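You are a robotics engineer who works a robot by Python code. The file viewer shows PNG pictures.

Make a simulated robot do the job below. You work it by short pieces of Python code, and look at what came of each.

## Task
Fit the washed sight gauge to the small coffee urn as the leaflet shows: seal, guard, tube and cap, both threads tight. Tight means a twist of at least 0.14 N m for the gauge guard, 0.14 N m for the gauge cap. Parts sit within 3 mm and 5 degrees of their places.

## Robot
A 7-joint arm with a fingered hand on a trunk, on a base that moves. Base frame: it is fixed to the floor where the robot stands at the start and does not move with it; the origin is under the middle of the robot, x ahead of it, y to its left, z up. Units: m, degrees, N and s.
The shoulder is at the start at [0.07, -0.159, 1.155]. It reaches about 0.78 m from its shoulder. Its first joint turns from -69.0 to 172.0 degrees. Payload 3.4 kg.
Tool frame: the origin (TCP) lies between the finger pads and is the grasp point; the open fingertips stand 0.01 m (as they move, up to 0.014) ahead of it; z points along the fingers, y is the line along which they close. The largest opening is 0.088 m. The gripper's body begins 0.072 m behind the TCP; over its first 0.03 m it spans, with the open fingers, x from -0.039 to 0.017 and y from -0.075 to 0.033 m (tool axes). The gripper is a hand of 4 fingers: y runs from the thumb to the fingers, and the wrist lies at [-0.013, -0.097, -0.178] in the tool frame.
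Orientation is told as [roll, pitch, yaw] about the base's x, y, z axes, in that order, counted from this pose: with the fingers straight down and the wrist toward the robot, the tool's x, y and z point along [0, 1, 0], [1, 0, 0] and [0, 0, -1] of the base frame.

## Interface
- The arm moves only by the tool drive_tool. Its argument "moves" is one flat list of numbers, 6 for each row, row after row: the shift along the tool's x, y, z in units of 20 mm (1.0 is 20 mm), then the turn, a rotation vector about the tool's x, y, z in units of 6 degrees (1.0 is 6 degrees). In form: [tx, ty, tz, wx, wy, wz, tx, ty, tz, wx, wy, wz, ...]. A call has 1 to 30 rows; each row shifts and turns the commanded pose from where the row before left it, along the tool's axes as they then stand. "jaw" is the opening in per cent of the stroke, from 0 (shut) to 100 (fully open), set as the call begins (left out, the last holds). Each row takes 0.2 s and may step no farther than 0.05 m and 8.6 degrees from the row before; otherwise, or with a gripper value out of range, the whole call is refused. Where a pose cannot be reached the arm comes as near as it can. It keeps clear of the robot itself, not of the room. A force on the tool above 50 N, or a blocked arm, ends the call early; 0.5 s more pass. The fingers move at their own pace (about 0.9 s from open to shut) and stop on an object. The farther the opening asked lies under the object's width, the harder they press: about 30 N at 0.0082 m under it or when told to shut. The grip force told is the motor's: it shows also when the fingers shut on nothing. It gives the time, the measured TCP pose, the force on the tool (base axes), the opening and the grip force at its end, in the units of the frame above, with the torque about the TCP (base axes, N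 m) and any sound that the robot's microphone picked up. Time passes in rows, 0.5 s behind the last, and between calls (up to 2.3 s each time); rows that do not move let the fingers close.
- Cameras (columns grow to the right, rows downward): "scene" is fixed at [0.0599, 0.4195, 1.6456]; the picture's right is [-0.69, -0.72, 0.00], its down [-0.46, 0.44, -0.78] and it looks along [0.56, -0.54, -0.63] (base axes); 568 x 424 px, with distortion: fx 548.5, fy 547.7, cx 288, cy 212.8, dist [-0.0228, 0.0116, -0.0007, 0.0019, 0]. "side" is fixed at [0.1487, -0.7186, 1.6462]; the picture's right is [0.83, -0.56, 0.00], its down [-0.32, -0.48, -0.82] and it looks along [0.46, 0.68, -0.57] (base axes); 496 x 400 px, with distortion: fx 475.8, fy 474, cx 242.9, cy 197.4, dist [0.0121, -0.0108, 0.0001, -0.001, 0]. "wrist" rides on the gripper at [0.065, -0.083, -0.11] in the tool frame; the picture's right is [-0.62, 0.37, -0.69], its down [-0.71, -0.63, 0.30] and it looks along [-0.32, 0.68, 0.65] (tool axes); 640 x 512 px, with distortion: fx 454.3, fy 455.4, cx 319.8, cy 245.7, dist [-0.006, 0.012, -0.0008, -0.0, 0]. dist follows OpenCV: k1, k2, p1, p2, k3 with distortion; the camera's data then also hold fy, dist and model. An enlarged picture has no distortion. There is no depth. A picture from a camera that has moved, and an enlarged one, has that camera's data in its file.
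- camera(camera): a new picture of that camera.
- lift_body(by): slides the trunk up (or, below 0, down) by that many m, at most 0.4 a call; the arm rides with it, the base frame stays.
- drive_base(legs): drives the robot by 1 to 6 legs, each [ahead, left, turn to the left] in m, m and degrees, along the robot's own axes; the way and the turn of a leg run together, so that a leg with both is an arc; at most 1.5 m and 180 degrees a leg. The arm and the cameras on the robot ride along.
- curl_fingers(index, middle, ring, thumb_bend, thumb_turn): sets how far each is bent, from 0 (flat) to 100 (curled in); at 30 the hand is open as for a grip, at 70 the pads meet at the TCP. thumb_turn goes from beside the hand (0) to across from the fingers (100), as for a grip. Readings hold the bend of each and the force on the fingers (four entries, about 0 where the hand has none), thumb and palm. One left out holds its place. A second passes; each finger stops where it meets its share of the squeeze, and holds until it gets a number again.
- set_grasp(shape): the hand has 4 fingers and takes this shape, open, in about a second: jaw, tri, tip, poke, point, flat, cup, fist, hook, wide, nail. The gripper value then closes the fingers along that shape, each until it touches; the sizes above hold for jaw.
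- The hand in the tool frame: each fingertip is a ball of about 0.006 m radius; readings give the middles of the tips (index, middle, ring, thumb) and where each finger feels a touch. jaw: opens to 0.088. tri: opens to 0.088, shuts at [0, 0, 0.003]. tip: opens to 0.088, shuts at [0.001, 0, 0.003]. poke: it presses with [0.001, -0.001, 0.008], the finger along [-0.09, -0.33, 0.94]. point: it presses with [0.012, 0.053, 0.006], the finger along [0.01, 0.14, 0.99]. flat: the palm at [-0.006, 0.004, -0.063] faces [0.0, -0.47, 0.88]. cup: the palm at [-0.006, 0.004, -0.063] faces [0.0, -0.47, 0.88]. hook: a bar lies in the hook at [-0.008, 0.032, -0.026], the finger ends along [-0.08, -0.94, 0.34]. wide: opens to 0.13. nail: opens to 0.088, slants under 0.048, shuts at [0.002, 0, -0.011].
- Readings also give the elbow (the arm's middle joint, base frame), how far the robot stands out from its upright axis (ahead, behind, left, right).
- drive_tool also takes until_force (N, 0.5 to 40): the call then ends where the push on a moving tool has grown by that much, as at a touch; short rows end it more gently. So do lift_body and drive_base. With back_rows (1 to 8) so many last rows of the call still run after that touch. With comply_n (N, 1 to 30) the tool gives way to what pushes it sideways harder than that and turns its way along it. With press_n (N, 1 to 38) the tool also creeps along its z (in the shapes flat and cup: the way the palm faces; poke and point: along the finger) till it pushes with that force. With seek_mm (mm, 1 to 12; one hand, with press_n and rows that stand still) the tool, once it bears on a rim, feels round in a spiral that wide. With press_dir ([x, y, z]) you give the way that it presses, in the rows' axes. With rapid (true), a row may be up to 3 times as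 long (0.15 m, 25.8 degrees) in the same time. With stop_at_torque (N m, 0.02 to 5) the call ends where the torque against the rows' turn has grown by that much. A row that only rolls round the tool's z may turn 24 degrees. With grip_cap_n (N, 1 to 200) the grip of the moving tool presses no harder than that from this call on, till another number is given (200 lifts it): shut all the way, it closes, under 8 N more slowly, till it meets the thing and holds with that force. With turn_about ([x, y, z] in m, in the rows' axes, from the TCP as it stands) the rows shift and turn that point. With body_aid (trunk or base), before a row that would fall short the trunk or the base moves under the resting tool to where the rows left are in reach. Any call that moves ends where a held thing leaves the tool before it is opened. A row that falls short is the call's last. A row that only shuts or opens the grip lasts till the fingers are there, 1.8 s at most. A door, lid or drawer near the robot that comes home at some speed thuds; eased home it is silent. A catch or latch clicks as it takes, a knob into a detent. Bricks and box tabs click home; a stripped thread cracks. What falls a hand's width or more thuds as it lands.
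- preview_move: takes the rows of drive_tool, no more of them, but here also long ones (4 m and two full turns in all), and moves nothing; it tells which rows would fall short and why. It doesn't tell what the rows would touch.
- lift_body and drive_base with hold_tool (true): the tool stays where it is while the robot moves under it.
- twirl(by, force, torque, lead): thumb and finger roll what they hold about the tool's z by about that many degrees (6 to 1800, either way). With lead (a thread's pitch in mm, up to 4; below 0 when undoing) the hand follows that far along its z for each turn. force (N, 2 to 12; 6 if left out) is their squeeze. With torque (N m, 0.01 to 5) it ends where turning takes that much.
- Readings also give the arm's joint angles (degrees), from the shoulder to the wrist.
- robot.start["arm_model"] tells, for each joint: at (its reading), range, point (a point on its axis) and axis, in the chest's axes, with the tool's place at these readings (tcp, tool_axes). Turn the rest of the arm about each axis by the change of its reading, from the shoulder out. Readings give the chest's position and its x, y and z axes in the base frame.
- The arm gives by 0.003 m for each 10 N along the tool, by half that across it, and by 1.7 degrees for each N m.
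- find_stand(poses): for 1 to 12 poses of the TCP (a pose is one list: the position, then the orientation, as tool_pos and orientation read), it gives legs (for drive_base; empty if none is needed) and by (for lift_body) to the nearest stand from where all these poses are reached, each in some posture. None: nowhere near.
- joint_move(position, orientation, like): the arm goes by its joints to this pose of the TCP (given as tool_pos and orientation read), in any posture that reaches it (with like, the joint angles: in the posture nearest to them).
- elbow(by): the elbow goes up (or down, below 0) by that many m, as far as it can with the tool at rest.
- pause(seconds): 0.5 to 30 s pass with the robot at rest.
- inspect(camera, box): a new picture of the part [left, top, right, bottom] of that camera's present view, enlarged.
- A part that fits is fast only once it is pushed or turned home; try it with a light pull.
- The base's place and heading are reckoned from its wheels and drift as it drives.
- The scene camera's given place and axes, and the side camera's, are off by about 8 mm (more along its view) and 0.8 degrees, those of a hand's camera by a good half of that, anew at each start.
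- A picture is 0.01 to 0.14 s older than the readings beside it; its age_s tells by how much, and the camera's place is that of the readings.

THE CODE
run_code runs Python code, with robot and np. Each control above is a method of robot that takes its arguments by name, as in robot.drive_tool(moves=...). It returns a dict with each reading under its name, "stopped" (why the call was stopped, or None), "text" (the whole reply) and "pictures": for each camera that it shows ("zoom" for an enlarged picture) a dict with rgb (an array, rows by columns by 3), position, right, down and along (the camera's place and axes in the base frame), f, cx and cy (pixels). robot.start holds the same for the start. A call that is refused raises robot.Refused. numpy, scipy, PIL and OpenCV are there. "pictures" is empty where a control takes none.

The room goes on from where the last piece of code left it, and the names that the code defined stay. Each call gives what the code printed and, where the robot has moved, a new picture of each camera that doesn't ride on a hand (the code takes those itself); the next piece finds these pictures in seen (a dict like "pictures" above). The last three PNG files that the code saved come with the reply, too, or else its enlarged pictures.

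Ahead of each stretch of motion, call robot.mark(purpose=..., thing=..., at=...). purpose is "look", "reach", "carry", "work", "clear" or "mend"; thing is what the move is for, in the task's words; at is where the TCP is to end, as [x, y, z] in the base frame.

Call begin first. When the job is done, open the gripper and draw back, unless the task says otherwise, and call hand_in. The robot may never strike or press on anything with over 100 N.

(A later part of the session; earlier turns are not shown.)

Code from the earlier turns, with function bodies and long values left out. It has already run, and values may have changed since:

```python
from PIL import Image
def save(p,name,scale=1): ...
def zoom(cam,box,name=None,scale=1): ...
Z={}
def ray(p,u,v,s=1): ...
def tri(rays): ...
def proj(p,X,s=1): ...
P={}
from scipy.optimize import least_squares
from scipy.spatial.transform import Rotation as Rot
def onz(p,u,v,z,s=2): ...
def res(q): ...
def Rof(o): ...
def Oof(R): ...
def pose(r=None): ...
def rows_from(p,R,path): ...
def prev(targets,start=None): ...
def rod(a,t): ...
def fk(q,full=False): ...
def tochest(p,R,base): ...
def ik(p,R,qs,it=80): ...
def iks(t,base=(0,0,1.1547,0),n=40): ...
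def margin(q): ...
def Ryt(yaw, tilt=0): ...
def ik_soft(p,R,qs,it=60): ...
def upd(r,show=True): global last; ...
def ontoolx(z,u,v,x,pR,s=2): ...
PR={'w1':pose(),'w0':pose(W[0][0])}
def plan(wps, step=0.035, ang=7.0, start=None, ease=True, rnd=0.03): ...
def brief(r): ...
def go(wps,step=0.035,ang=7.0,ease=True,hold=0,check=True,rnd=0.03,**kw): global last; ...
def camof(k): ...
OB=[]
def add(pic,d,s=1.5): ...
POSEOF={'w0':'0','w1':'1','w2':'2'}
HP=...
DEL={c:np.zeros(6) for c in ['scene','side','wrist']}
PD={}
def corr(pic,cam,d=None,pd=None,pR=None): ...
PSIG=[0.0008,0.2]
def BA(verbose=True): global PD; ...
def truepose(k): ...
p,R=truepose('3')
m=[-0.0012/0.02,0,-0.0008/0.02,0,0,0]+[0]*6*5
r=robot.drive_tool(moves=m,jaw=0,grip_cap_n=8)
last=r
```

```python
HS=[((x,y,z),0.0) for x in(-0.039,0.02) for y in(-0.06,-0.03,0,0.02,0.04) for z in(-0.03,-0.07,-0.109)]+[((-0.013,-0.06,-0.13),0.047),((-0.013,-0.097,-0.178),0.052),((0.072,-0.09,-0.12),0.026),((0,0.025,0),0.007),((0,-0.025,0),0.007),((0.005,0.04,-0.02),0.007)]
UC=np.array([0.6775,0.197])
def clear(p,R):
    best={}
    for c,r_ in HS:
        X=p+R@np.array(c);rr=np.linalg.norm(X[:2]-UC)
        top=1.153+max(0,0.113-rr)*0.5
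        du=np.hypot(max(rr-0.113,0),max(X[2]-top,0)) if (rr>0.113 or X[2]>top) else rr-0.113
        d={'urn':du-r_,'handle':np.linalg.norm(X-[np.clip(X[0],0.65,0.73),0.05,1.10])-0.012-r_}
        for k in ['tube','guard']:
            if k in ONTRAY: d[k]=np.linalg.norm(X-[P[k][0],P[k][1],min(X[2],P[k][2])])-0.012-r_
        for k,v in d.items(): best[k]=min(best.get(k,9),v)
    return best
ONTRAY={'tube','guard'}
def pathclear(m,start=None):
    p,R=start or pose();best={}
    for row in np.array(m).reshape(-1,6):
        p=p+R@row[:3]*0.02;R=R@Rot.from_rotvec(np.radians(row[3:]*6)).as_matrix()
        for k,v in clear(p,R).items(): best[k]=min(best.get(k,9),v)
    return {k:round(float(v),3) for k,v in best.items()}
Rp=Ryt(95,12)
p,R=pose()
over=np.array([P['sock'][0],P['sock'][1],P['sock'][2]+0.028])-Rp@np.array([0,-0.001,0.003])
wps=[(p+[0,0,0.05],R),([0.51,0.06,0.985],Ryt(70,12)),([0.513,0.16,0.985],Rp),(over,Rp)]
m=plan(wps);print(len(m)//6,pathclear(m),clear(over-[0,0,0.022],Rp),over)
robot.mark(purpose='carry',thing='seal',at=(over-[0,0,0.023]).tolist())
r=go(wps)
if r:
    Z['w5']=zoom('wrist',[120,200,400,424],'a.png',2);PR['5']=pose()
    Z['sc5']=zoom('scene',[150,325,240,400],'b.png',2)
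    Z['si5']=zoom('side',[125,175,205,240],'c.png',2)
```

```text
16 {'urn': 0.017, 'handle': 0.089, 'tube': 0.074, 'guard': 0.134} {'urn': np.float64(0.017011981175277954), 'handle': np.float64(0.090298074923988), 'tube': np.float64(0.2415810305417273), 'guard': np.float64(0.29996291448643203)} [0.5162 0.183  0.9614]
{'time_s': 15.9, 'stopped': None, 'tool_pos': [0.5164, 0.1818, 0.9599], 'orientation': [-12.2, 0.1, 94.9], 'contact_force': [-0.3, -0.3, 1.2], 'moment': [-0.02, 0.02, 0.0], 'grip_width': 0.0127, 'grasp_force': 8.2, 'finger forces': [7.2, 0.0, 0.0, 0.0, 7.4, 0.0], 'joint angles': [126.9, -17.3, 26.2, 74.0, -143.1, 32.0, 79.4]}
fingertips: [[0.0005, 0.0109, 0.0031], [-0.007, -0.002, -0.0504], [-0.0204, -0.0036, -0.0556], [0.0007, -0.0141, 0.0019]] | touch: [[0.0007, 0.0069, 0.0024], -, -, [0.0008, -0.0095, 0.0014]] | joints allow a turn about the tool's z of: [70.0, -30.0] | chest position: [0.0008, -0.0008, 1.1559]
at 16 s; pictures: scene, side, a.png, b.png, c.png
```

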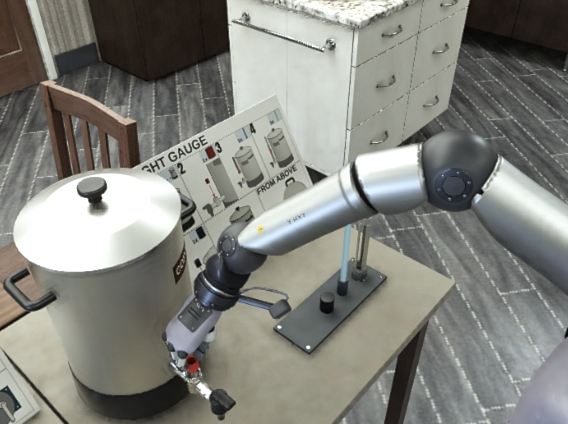

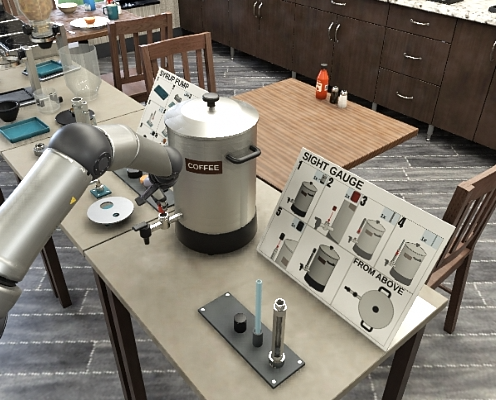

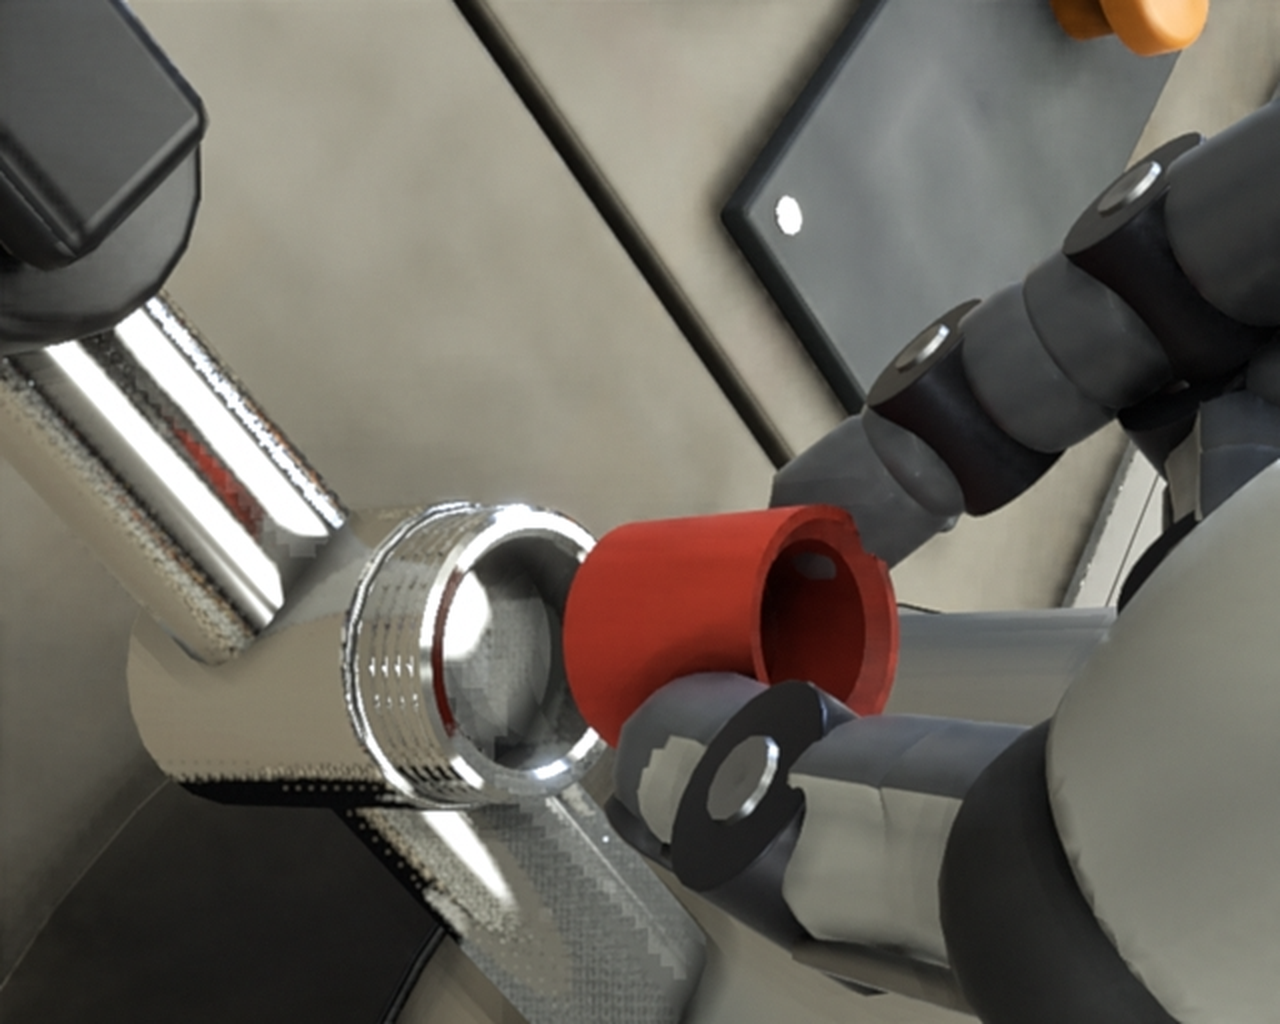

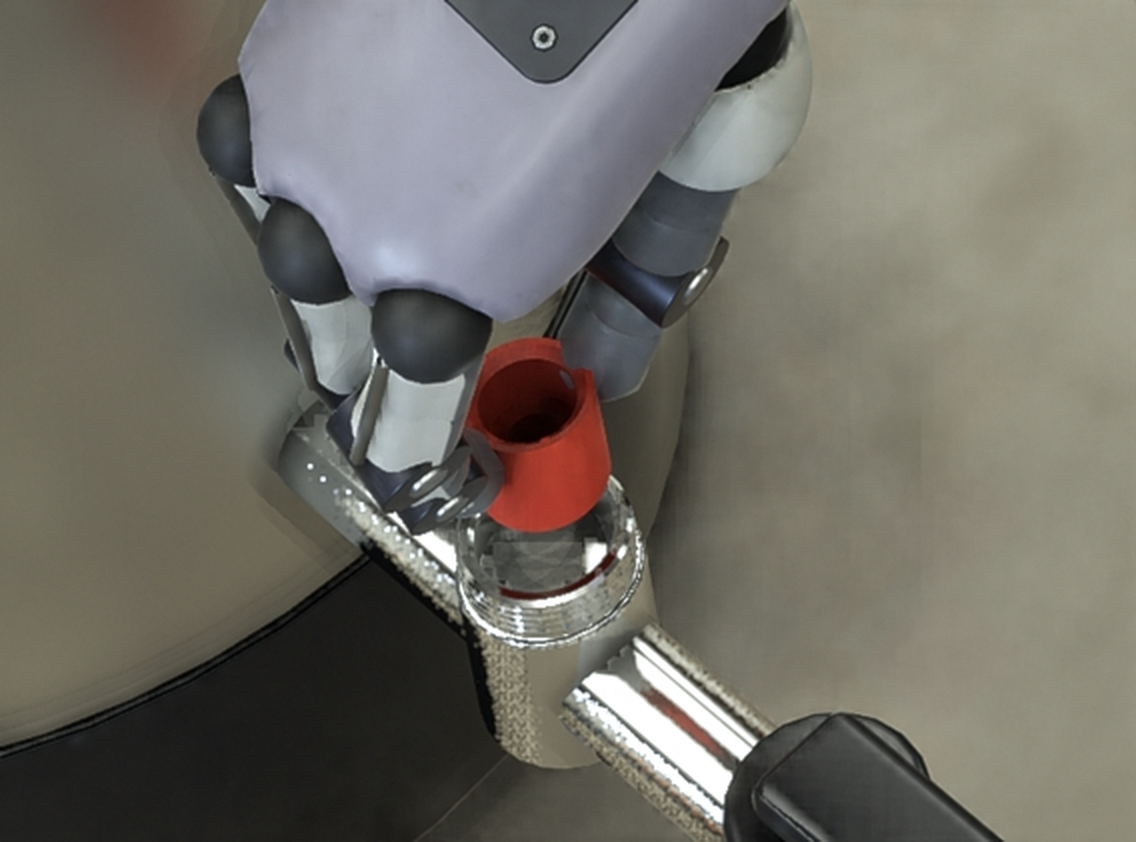

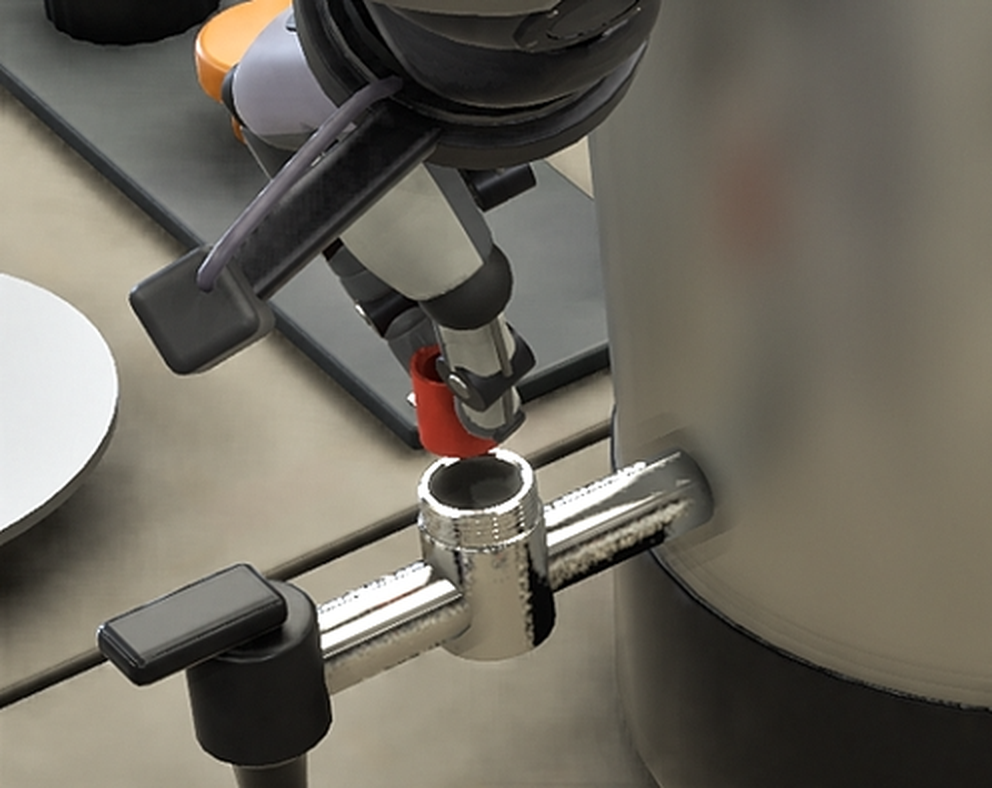

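```python
import cv2
POSEOF['w5']='5'
def C(k):
    c=camof(k)
    if c=='wrist':
        pk=POSEOF[k];return corr(Z[k],c,None,PD.get(pk,np.zeros(6)),PR[pk])
    return corr(Z[k],c)
def projm(c,X,s=2):
    q=np.atleast_2d(X)-c['position'];z=q@c['along']
    return np.c_[(c['f']*(q@c['right'])/z+c['cx']+0.5)*s-0.5,(c.get('fy',c['f'])*(q@c['down'])/z+c['cy']+0.5)*s-0.5]
def circ(c,a,r,n=90):
    a=np.array(a,float)/np.linalg.norm(a);e1=np.cross(a,[0,1,0]);e1/=np.linalg.norm(e1);e2=np.cross(a,e1);t=np.linspace(0,2*np.pi,n,endpoint=False)
    return np.array(c)+r*(np.outer(np.cos(t),e1)+np.outer(np.sin(t),e2))
from scipy.spatial import ConvexHull
def hulld(uv,pts_):
    h=ConvexHull(uv);return (np.array(pts_,float)@h.equations[:,:2].T+h.equations[:,2]).max(1)
def big(k): return cv2.resize(np.ascontiguousarray(Z[k]['rgb']).astype(np.uint8),None,fx=2,fy=2,interpolation=cv2.INTER_CUBIC)
def redmask(k):
    im=big(k).astype(float);m=(im[...,0]>1.7*im[...,1]+5)&(im[...,0]>1.7*im[...,2]+5)
    n,l,st_,_=cv2.connectedComponentsWithStats(m.astype(np.uint8));i=1+np.argmax(st_[1:,4]);return (l==i).astype(np.uint8)
def contour(m): return max(cv2.findContours(m,cv2.RETR_EXTERNAL,cv2.CHAIN_APPROX_NONE)[0],key=len)[:,0,:].astype(float)
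def overlay(k,curves,name,pts_=None,crop=None,sc=1):
    im=big(k);c=C(k)
    if sc!=1: im=cv2.resize(im,None,fx=sc,fy=sc,interpolation=cv2.INTER_CUBIC)
    for X,col in curves:
        cv2.polylines(im,[(projm(c,X,2*sc)*16).round().astype(np.int32)],True,col,1,cv2.LINE_AA,4)
    if pts_ is not None:
        for u,v in pts_: cv2.circle(im,(int((u+.5)*sc),int((v+.5)*sc)),1,(255,255,0),-1)
    if crop: im=im[crop[1]*sc:crop[3]*sc,crop[0]*sc:crop[2]*sc]
    Image.fromarray(im).save(name)
def axis(a,b): v=np.array([a,b,1.]);return v/np.linalg.norm(v)
def sealpts(top,a,r,h,ch=0.0008): return np.vstack([circ(top,a,r),circ(top-a*(h-ch),a,r),circ(top-a*h,a,r-ch)])
# size of the seal from its views on the tray
cs={k:contour(redmask(k))[::4] for k in ['w2','sc2','si2']}
CC={k:C(k) for k in cs}
def f(x): return np.concatenate([hulld(projm(CC[k],sealpts(x[:3],np.array([0,0,1.]),x[3],x[4],x[5])),cs[k])+0.5 for k in cs])
s=least_squares(f,np.r_[P['seal'],0.009,0.019,0.0008],x_scale=0.001,loss='soft_l1');print(s.x*1000,np.std(s.fun));SR,SH,SCH=s.x[3:]
cs={k:contour(redmask(k))[::3] for k in ['w5','sc5','si5']};CC={k:C(k) for k in cs}
keep={'w5':lambda u,v:((u<830)&(v<560))|((u<610)&(v<735))|((u>890)&(v>580)&(v<690)),'sc5':lambda u,v:((u>598)&(v>410))|((v>505)&(u>495))|((v<350)&(u>505)&(u<550)),'si5':lambda u,v:((u<424)&(v>352))|((v>447)&(u<490))}
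cs={k:c[keep[k](c[:,0],c[:,1])] for k,c in cs.items()}
p,R=pose()
def f(x): return np.concatenate([hulld(projm(CC[k],sealpts(x[:3],axis(x[3],x[4]),SR,SH,SCH)),cs[k])+0.5 for k in cs])
s=least_squares(f,np.r_[p,0,0],x_scale=[0.001]*3+[0.05]*2,loss='soft_l1');print(s.x[:3],np.degrees(s.x[3:]),np.std(s.fun));top=s.x[:3];a=axis(*s.x[3:]);print('bottom',top-a*SH)
for k,n,cr,sc in [('w5','a.png',(300,400,1000,900),2),('sc5','b.png',(400,300,720,700),3),('si5','c.png',(380,320,600,580),4)]:
    overlay(k,[(circ(top,a,SR),(0,255,0)),(circ(top-a*(SH-SCH),a,SR),(0,255,0)),(circ(P['sock'],[0,0,1],0.012),(0,255,255)),(circ(P['sock'],[0,0,1],0.0098),(0,255,255))],n,cs[k],cr,sc)
```

```text
[537.504  -73.7426 826.2029   8.8621  27.7432   9.5729] 0.6573715843489976
[0.5136 0.1811 0.9605] [-1.3165  0.3509] 7.559082885905399
bottom [0.5142 0.1809 0.9327]
at 16 s; pictures: a.png, b.png, c.png
```

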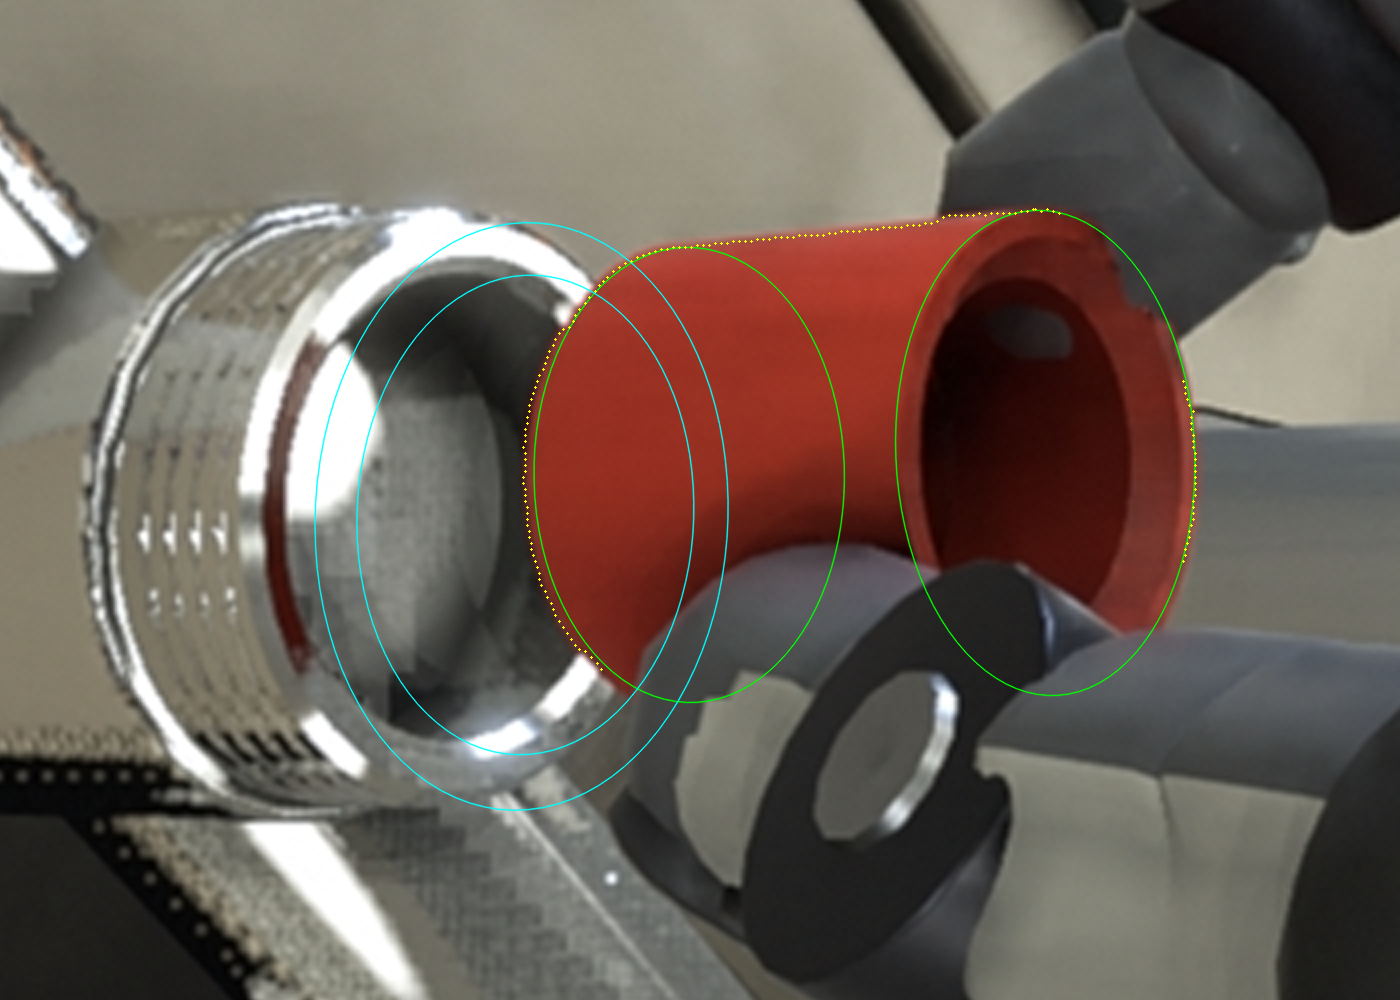

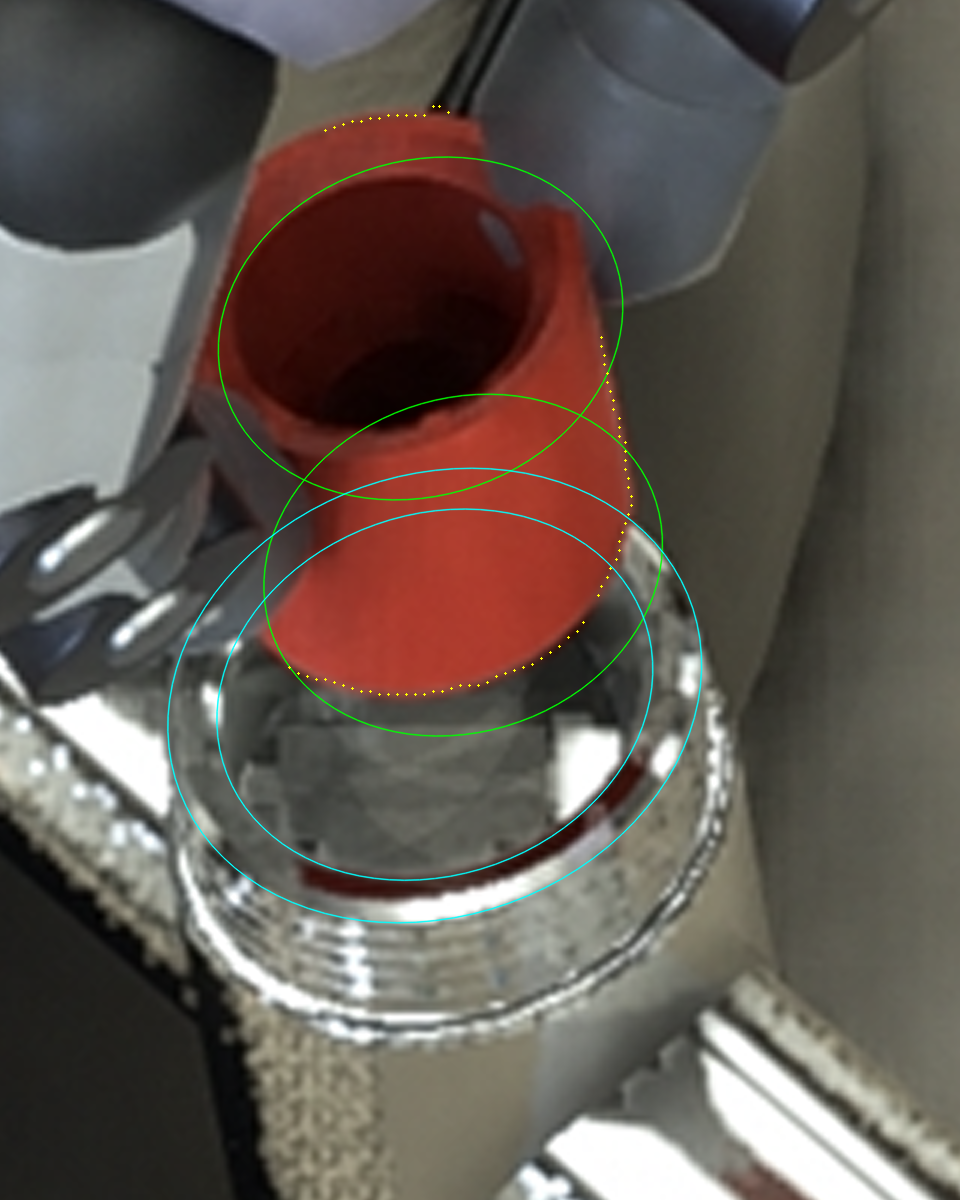

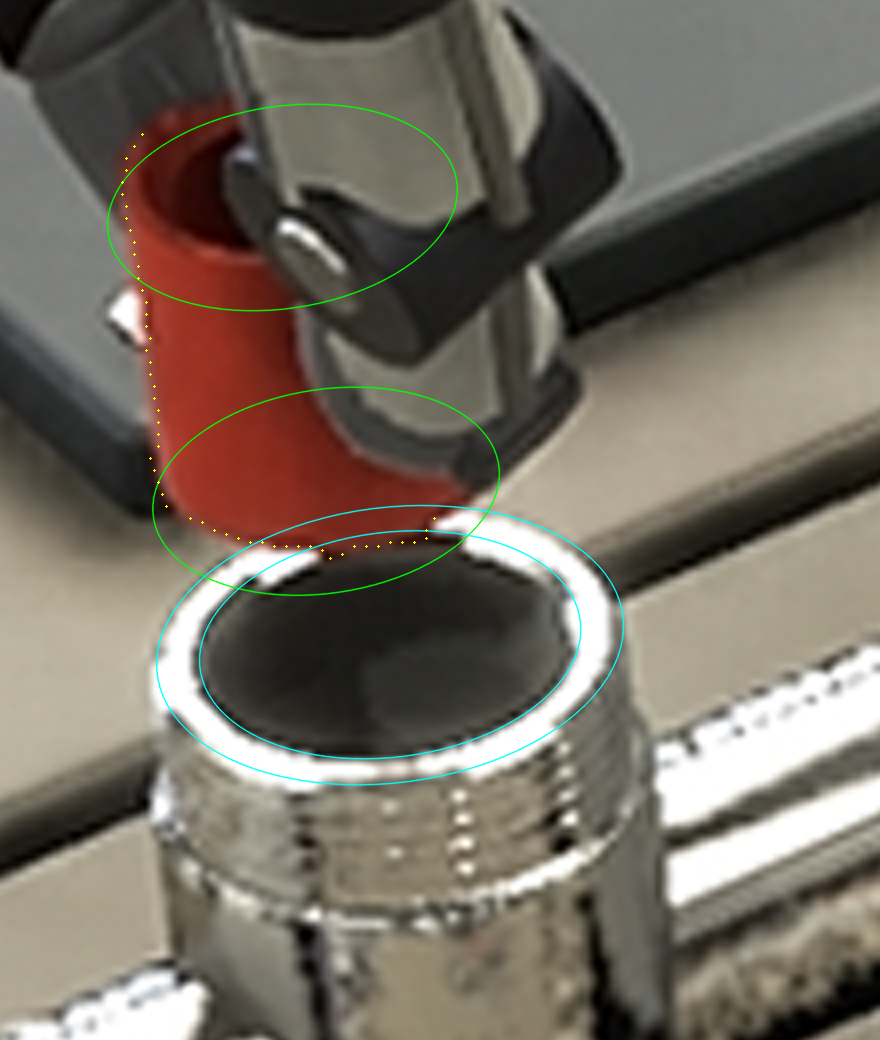

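```python
P['seal5']=top.copy()
add('w5',{'sock':(524,650),'seal5':(823,626)},2);add('sc5',{'seal5':(530.7,395)},2);add('si5',{'seal5':(454,364.5)},3)
X=BA()
SH=0.0186;SCH=0.0005
CC={k:C(k) for k in cs}
s=least_squares(f,np.r_[P['seal5'],0,0],x_scale=[0.001]*3+[0.05]*2,loss='soft_l1');print(s.x[:3],np.degrees(s.x[3:]),np.std(s.fun));top=s.x[:3];a=axis(*s.x[3:]);print('bottom',top-a*SH,'sock',P['sock'])
for k,n,cr,sc in [('w5','a.png',(300,400,1000,900),2),('sc5','b.png',(400,300,720,700),3),('si5','c.png',(380,320,600,580),4)]:
    overlay(k,[(circ(top,a,SR),(0,255,0)),(circ(top-a*(SH-SCH),a,SR),(0,255,0)),(circ(P['sock'],[0,0,1],0.012),(0,255,255)),(circ(P['sock'],[0,0,1],0.0098),(0,255,255)),(circ(P['sock']-[0,0,0.008],[0,0,1],0.0125),(0,255,255))],n,cs[k],cr,sc)
```

```text
cost 28.61672918558977 67
scene [ 5.4  0.7 10. ] [-0.07 -0.25 -0.08]
side [ 0.6 -4.6 -2.2] [-0.18  0.07  0.04]
wrist [ 0.9 -2.9 -4.2] [ 0.12  0.22 -0.37]
pose 0 [0.13 0.19 0.27] [-0.03 -0.09  0.04]
pose 1 [-0.25 -0.44 -0.37] [0.02 0.07 0.01]
pose 2 [-0.81 -1.07  0.09] [-0.07 -0.07 -0.04]
pose 3 [ 0.14  0.86 -0.47] [-0.    0.03  0.06]
pose 5 [0.79 0.58 0.44] [ 0.05 -0.08  0.  ]
cap [ 0.5329 -0.1385  0.8417] [0.7 0.7 0.8]
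guard [ 0.5467 -0.2521  0.9848] [0.9 0.8 0.9]
holder [ 0.5411 -0.1925  0.8473] [0.9 0.8 1. ]
i1 [0.0006 0.0482 0.0019] [0.7 0.7 0.7]
i2 [0.0005 0.0231 0.0041] [0.6 0.6 0.7]
i3 [-0.0015  0.0236  0.0033] [0.6 0.6 0.7]
s1 [ 0.5628 -0.0394  0.8091] [0.7 0.7 0.9]
s2 [ 0.4911 -0.0463  0.809 ] [0.7 0.6 0.8]
s3 [ 0.5858 -0.2798  0.8086] [1.1 1.  1.1]
s4 [ 0.5141 -0.2866  0.809 ] [1.  0.9 1.1]
seal [ 0.5372 -0.0746  0.8262] [0.7 0.6 0.8]
seal5 [0.5135 0.1801 0.9621] [0.8 0.9 1. ]
sock [0.5156 0.1806 0.9297] [0.8 0.8 1.1]
t1 [ 0.0004 -0.0498  0.002 ] [0.7 0.7 0.7]
t2 [ 0.0009 -0.0241  0.0036] [0.5 0.5 0.7]
t3 [-0.0004 -0.0235  0.0034] [0.6 0.6 0.7]
tube [ 0.5412 -0.1924  0.9927] [0.7 0.8 0.8]
[('si1', 't1', array([-0.6, -4.3])), ('w2', 't2', array([-4.3,  1.2])), ('si2', 't2', array([ 2.3, -3.5])), ('w3', 'i3', array([-8.9,  0.4])), ('sc3', 'i3', array([-3.1, -1.4])), ('si5', 'seal5', array([-0.2, -4.7]))]
[0.5137 0.1803 0.9621] [-1.3452  0.473 ] 1.3018253765539076
bottom [0.5141 0.1802 0.9435] sock [0.5156 0.1806 0.9297]
at 16 s; pictures: a.png, b.png, c.png
```

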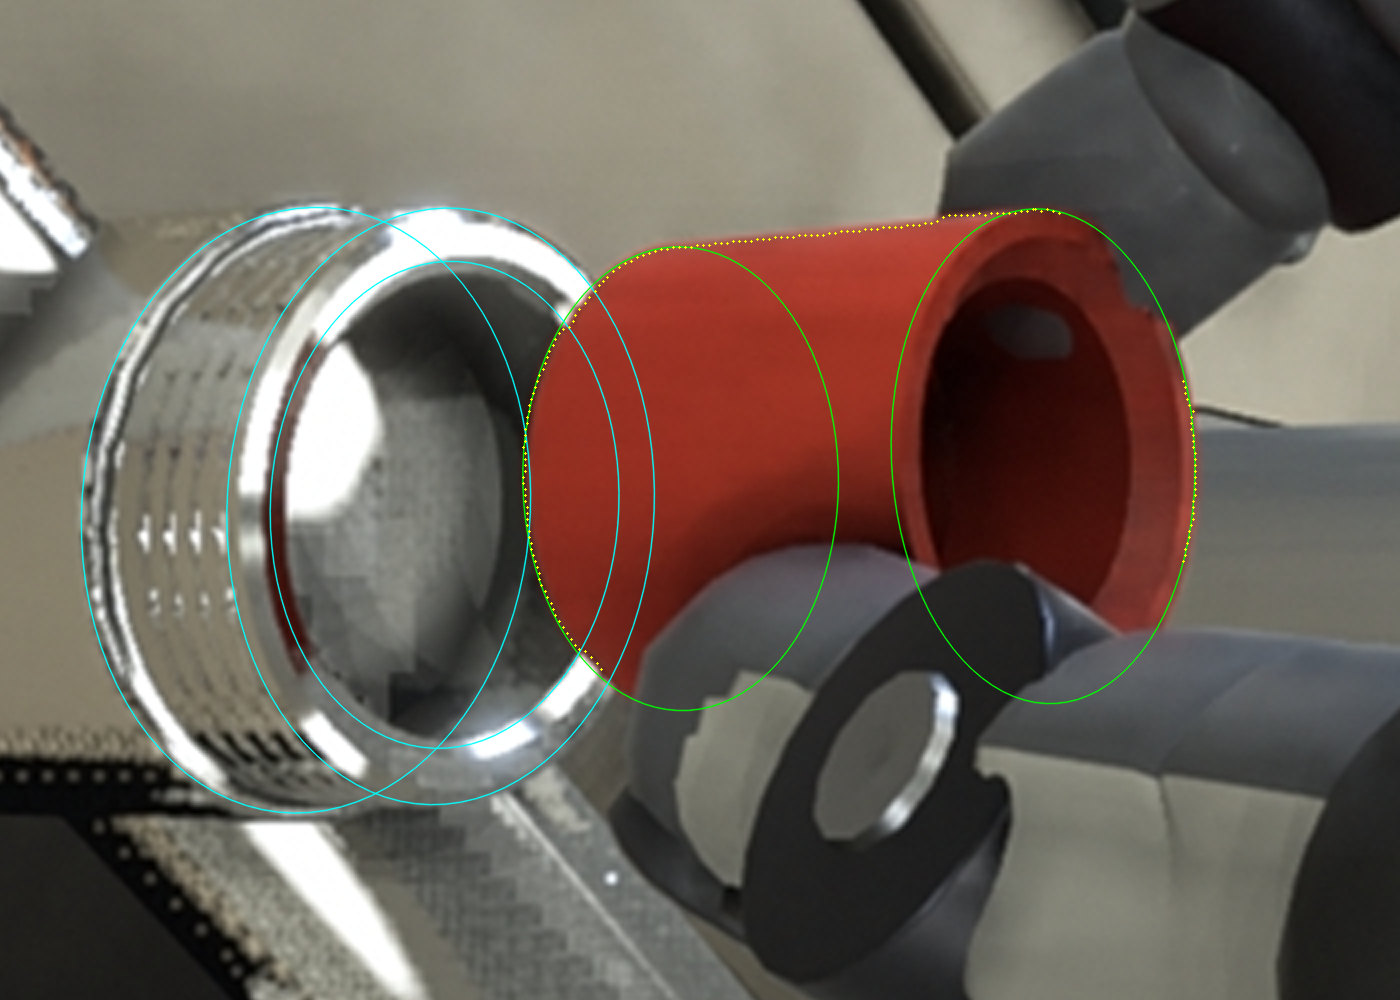

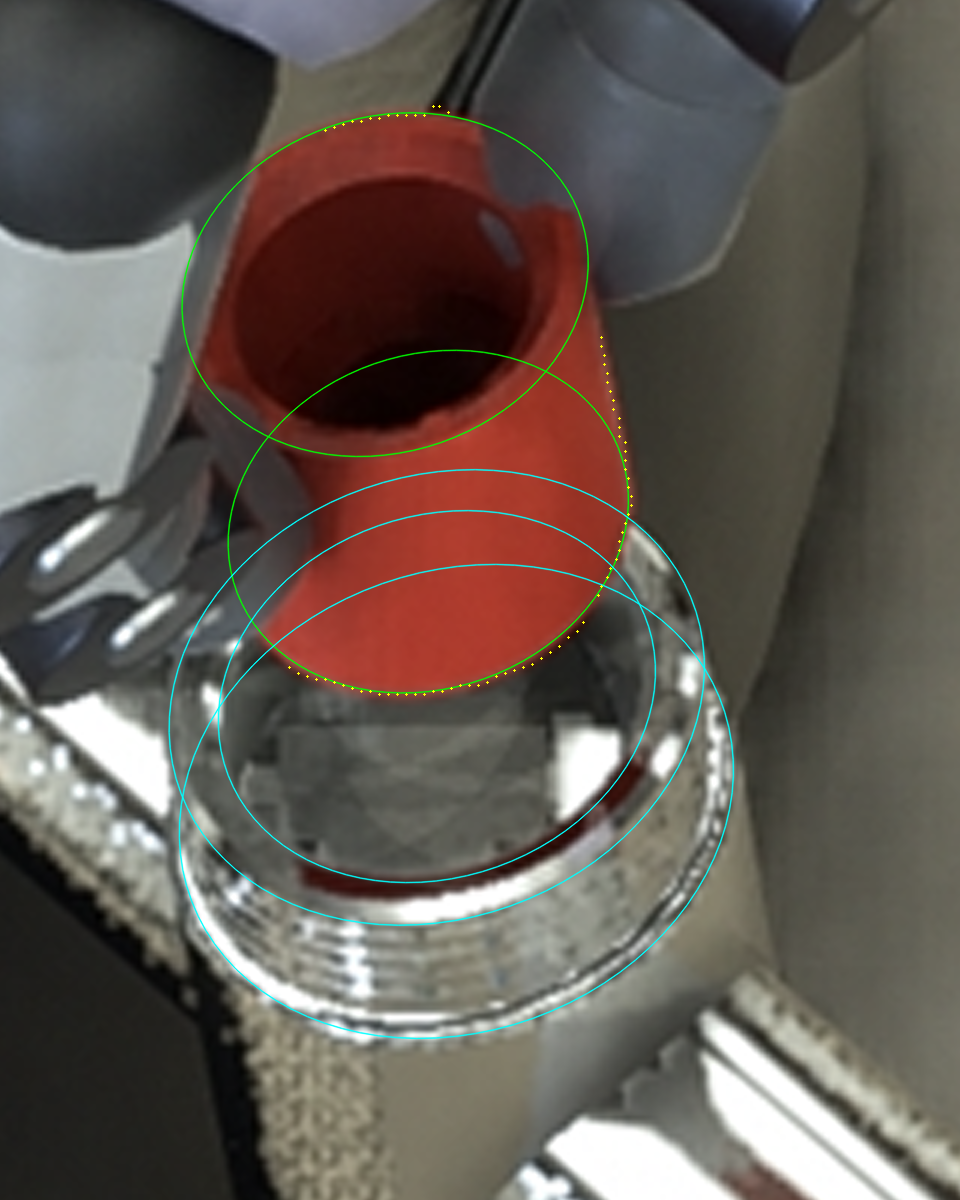

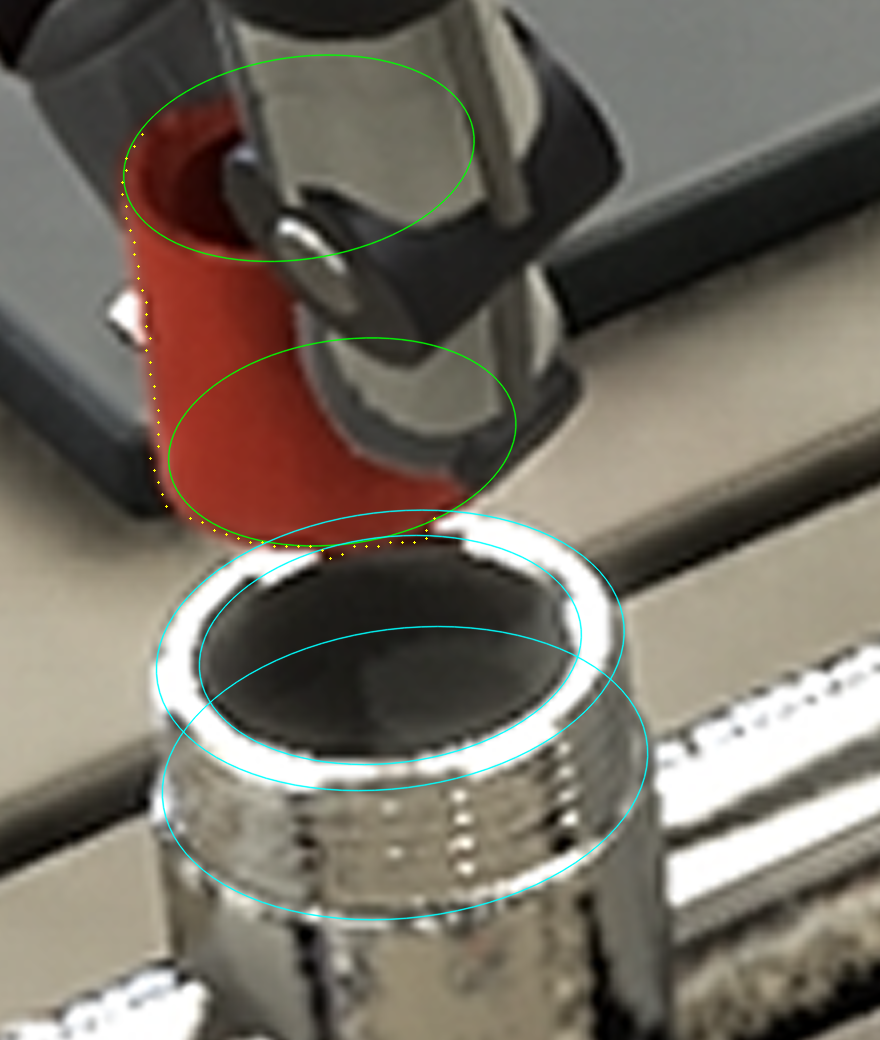

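```python
def rel(d,rot=None,n=None,hold=0,step=0.01,**kw):
    # shift d in base axes, optional turn rot (rotation vector in degrees, base axes)
    global last
    p,R=pose();d=np.array(d,float);rv=np.zeros(3) if rot is None else np.radians(rot)
    n=n or max(1,int(np.ceil(max(np.linalg.norm(d)/step,np.degrees(np.linalg.norm(rv))/6))))
    m=rows_from(p,R,[(p+d*(i+1)/n,Rot.from_rotvec(rv*(i+1)/n).as_matrix()@R) for i in range(n)])+[0.0]*(6*hold)
    r=robot.drive_tool(moves=m,**kw);last=r;brief(r);return r
r=rel([0.0016,0.0004,-0.012],n=3)
Z['w6']=zoom('wrist',[120,200,400,424],'a.png',2);PR['6']=pose();POSEOF['w6']='6'
Z['sc6']=zoom('scene',[150,325,240,400],'b.png',2)
Z['si6']=zoom('side',[125,175,205,240],'c.png',2)
```

```text
{'time_s': 16.9, 'stopped': None, 'tool_pos': [0.5165, 0.1811, 0.9492], 'orientation': [-12.2, 0.1, 94.9], 'contact_force': [1.0, 0.5, -0.1], 'moment': [-0.03, 0.02, 0.0], 'grip_width': 0.0127, 'grasp_force': 7.5, 'finger forces': [7.2, 0.1, 0.0, 0.1, 7.1, 0.0], 'joint angles': [125.0, -17.5, 25.8, 73.3, -142.8, 31.3, 78.3]}
fingertips: [[0.0005, 0.0109, 0.0031], [-0.007, -0.002, -0.0504], [-0.0204, -0.0036, -0.0556], [0.0007, -0.0141, 0.0019]] | touch: [[0.0002, 0.0073, 0.0032], -, -, [0.0011, -0.0102, 0.0018]] | joints allow a turn about the tool's z of: [90.0, -30.0] | chest position: [0.0009, -0.0007, 1.1559]
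at 17 s; pictures: scene, side, a.png, b.png, c.png
```

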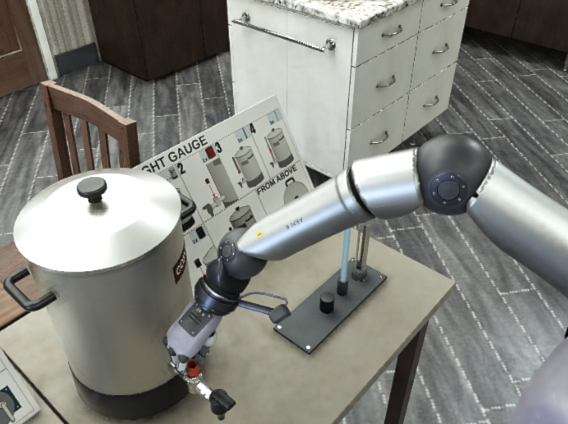

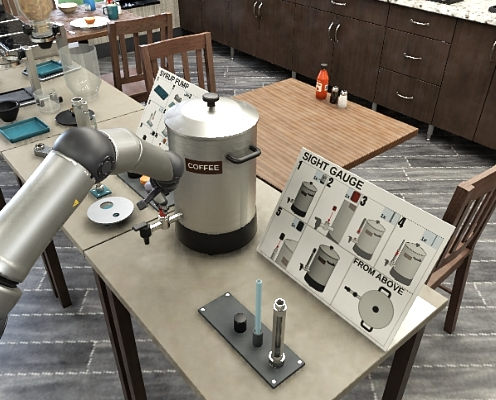

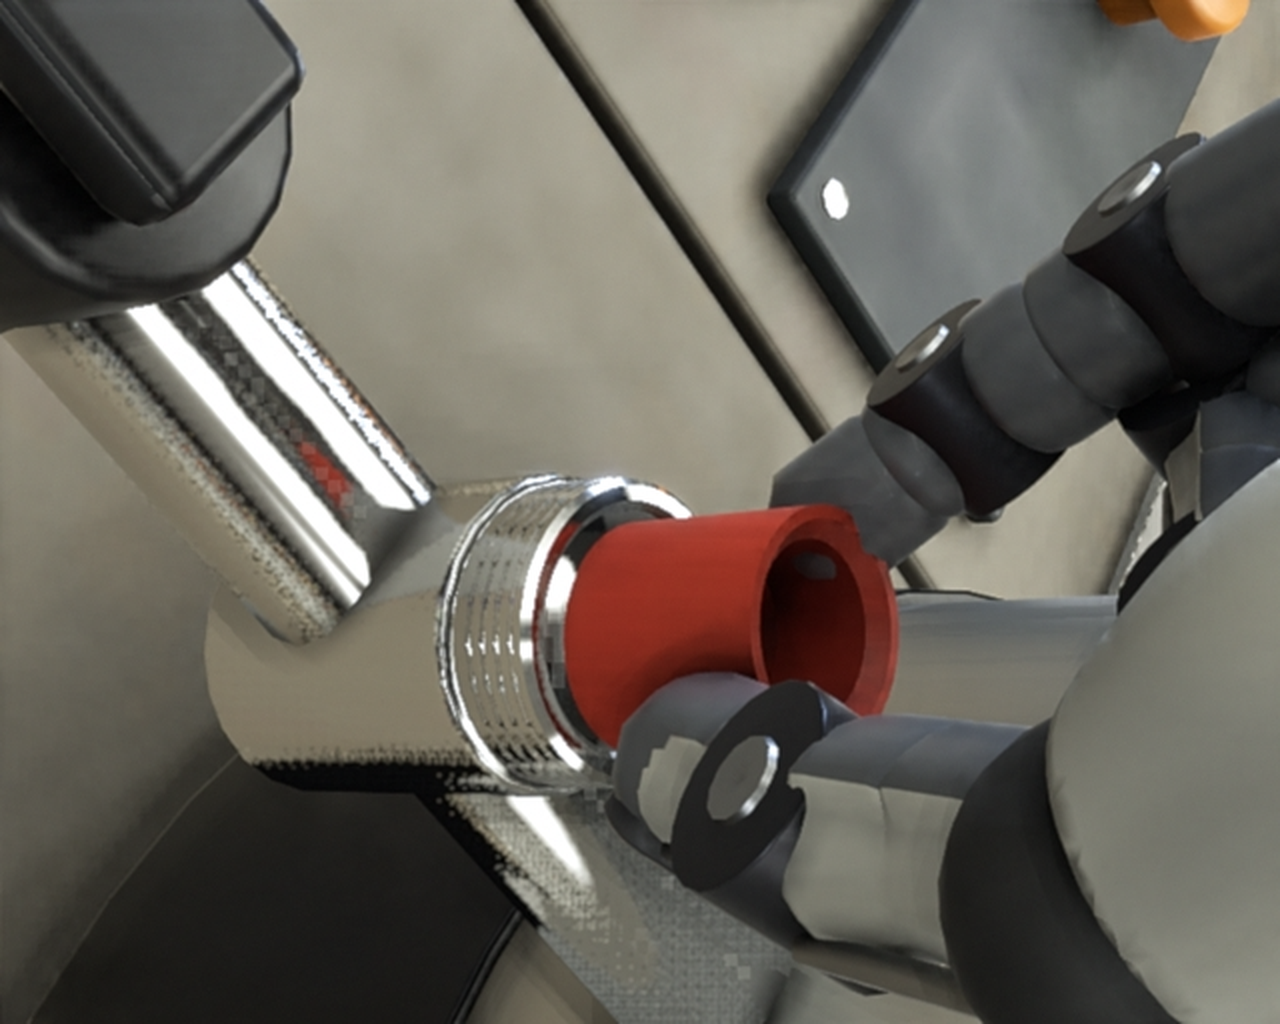

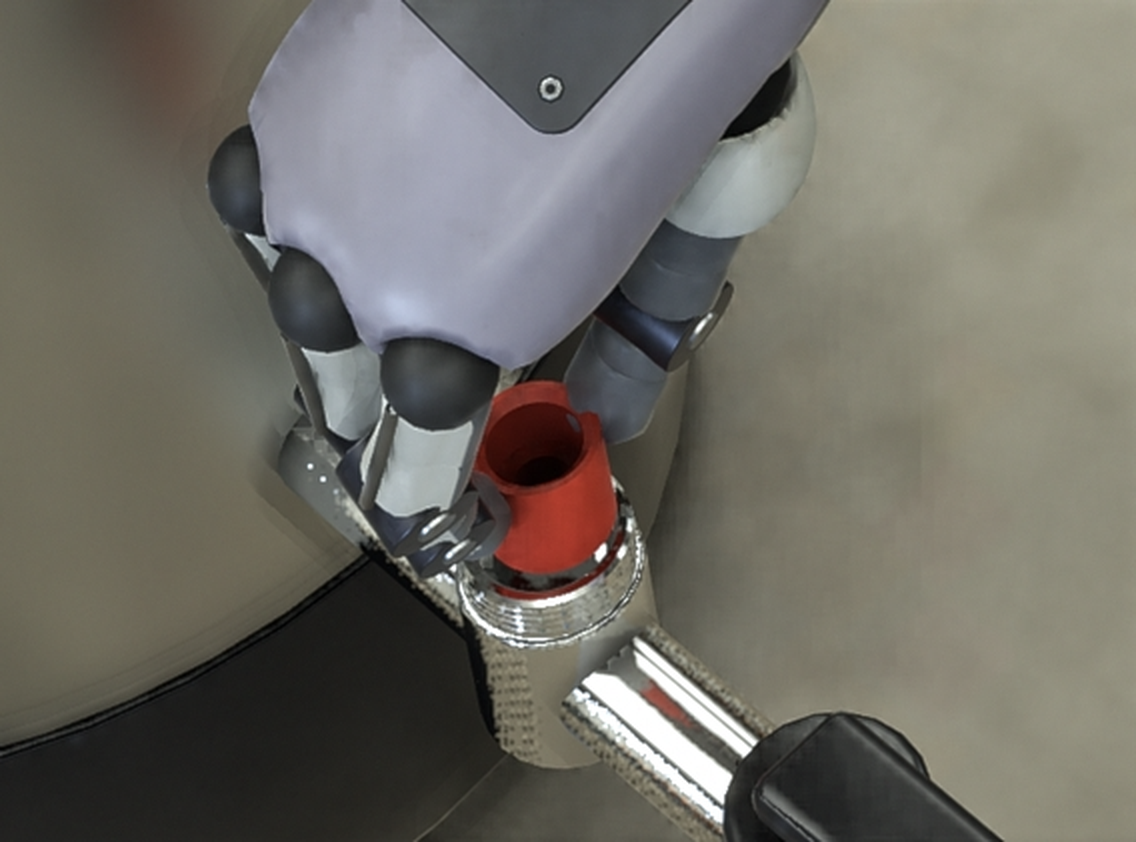

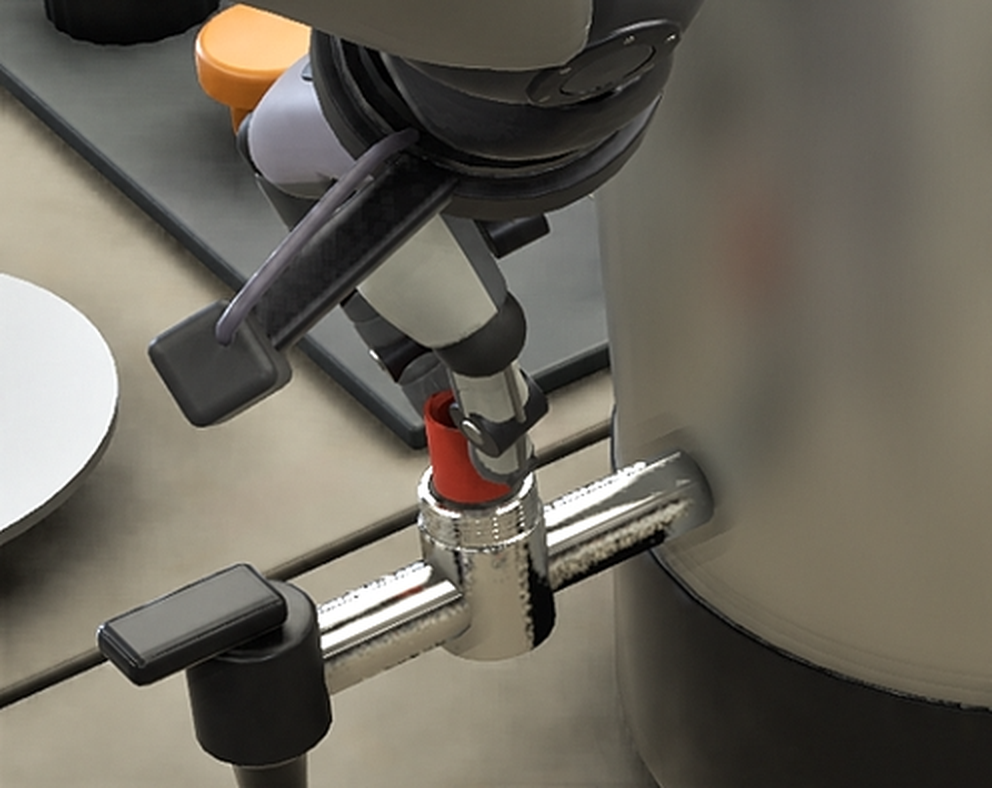

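```python
k5=keep
keep={'sc6':lambda u,v:k5['sc5'](u-6,v-43),'si6':lambda u,v:k5['si5'](u-12,v-44)}
cs={k:contour(redmask(k))[::3] for k in keep};cs={k:c[keep[k](c[:,0],c[:,1])] for k,c in cs.items()};CC={k:C(k) for k in cs}
def f(x): return np.concatenate([hulld(projm(CC[k],sealpts(x[:3],a,SR,SH,SCH)),cs[k])+0.5 for k in cs])
s=least_squares(f,top-[0,0,0.012],x_scale=0.001,loss='soft_l1');b=s.x-a*SH;print(b,b-P['sock'],np.std(s.fun))
print(proj(C('w6'),P['sock'],2))
```

```text
[0.5155 0.1796 0.9317] [-0.0001 -0.0011  0.002 ] 1.716740789297331
(array([604.0294, 630.5288]), np.float64(0.16293257779186504))
at 17 s; pictures: none, as the robot has not moved
```

```python
p,R=pose()
path=[(p+[-0.0003,0.0008,-0.001],R)]+[(p+[-0.0003,0.0008,-0.001-0.0018*i],R) for i in range(1,8)]
r=robot.drive_tool(moves=rows_from(p,R,path),until_force=3.5);last=r;brief(r)
Z['w7']=zoom('wrist',[120,200,400,424],'a.png',2);PR['7']=pose();POSEOF['w7']='7'
Z['sc7']=zoom('scene',[150,325,240,400],'b.png',2)
Z['si7']=zoom('side',[125,175,205,240],'c.png',2)
```

```text
{'time_s': 19.3, 'stopped': "stopped in row 8: the force on the tool changed by as much as was asked; the commanded pose now lies on the row's line, as far along as the tool got", 'tool_pos': [0.5157, 0.1827, 0.9377], 'orientation': [-12.2, 0.1, 94.9], 'contact_force': [1.2, -0.2, 1.4], 'moment': [0.01, 0.0, 0.01], 'grip_width': 0.0127, 'grasp_force': 7.5, 'finger forces': [7.2, 0.1, 0.1, 0.0, 7.9, 0.1], 'joint angles': [123.6, -17.9, 25.6, 72.9, -142.2, 30.3, 77.3]}
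fingertips: [[0.0005, 0.0109, 0.0031], [-0.007, -0.002, -0.0504], [-0.0204, -0.0036, -0.0556], [0.0007, -0.0141, 0.0019]] | touch: [[0.0013, 0.0063, 0.0039], -, -, [0.0, -0.009, 0.0012]] | joints allow a turn about the tool's z of: [110.0, -20.0] | chest position: [0.0007, -0.0009, 1.1559] | stopped in row 8: the force on the tool changed by as much as was asked; the commanded pose now lies on the row's line, as far along as the tool got
at 19 s; pictures: scene, side, a.png, b.png, c.png
```

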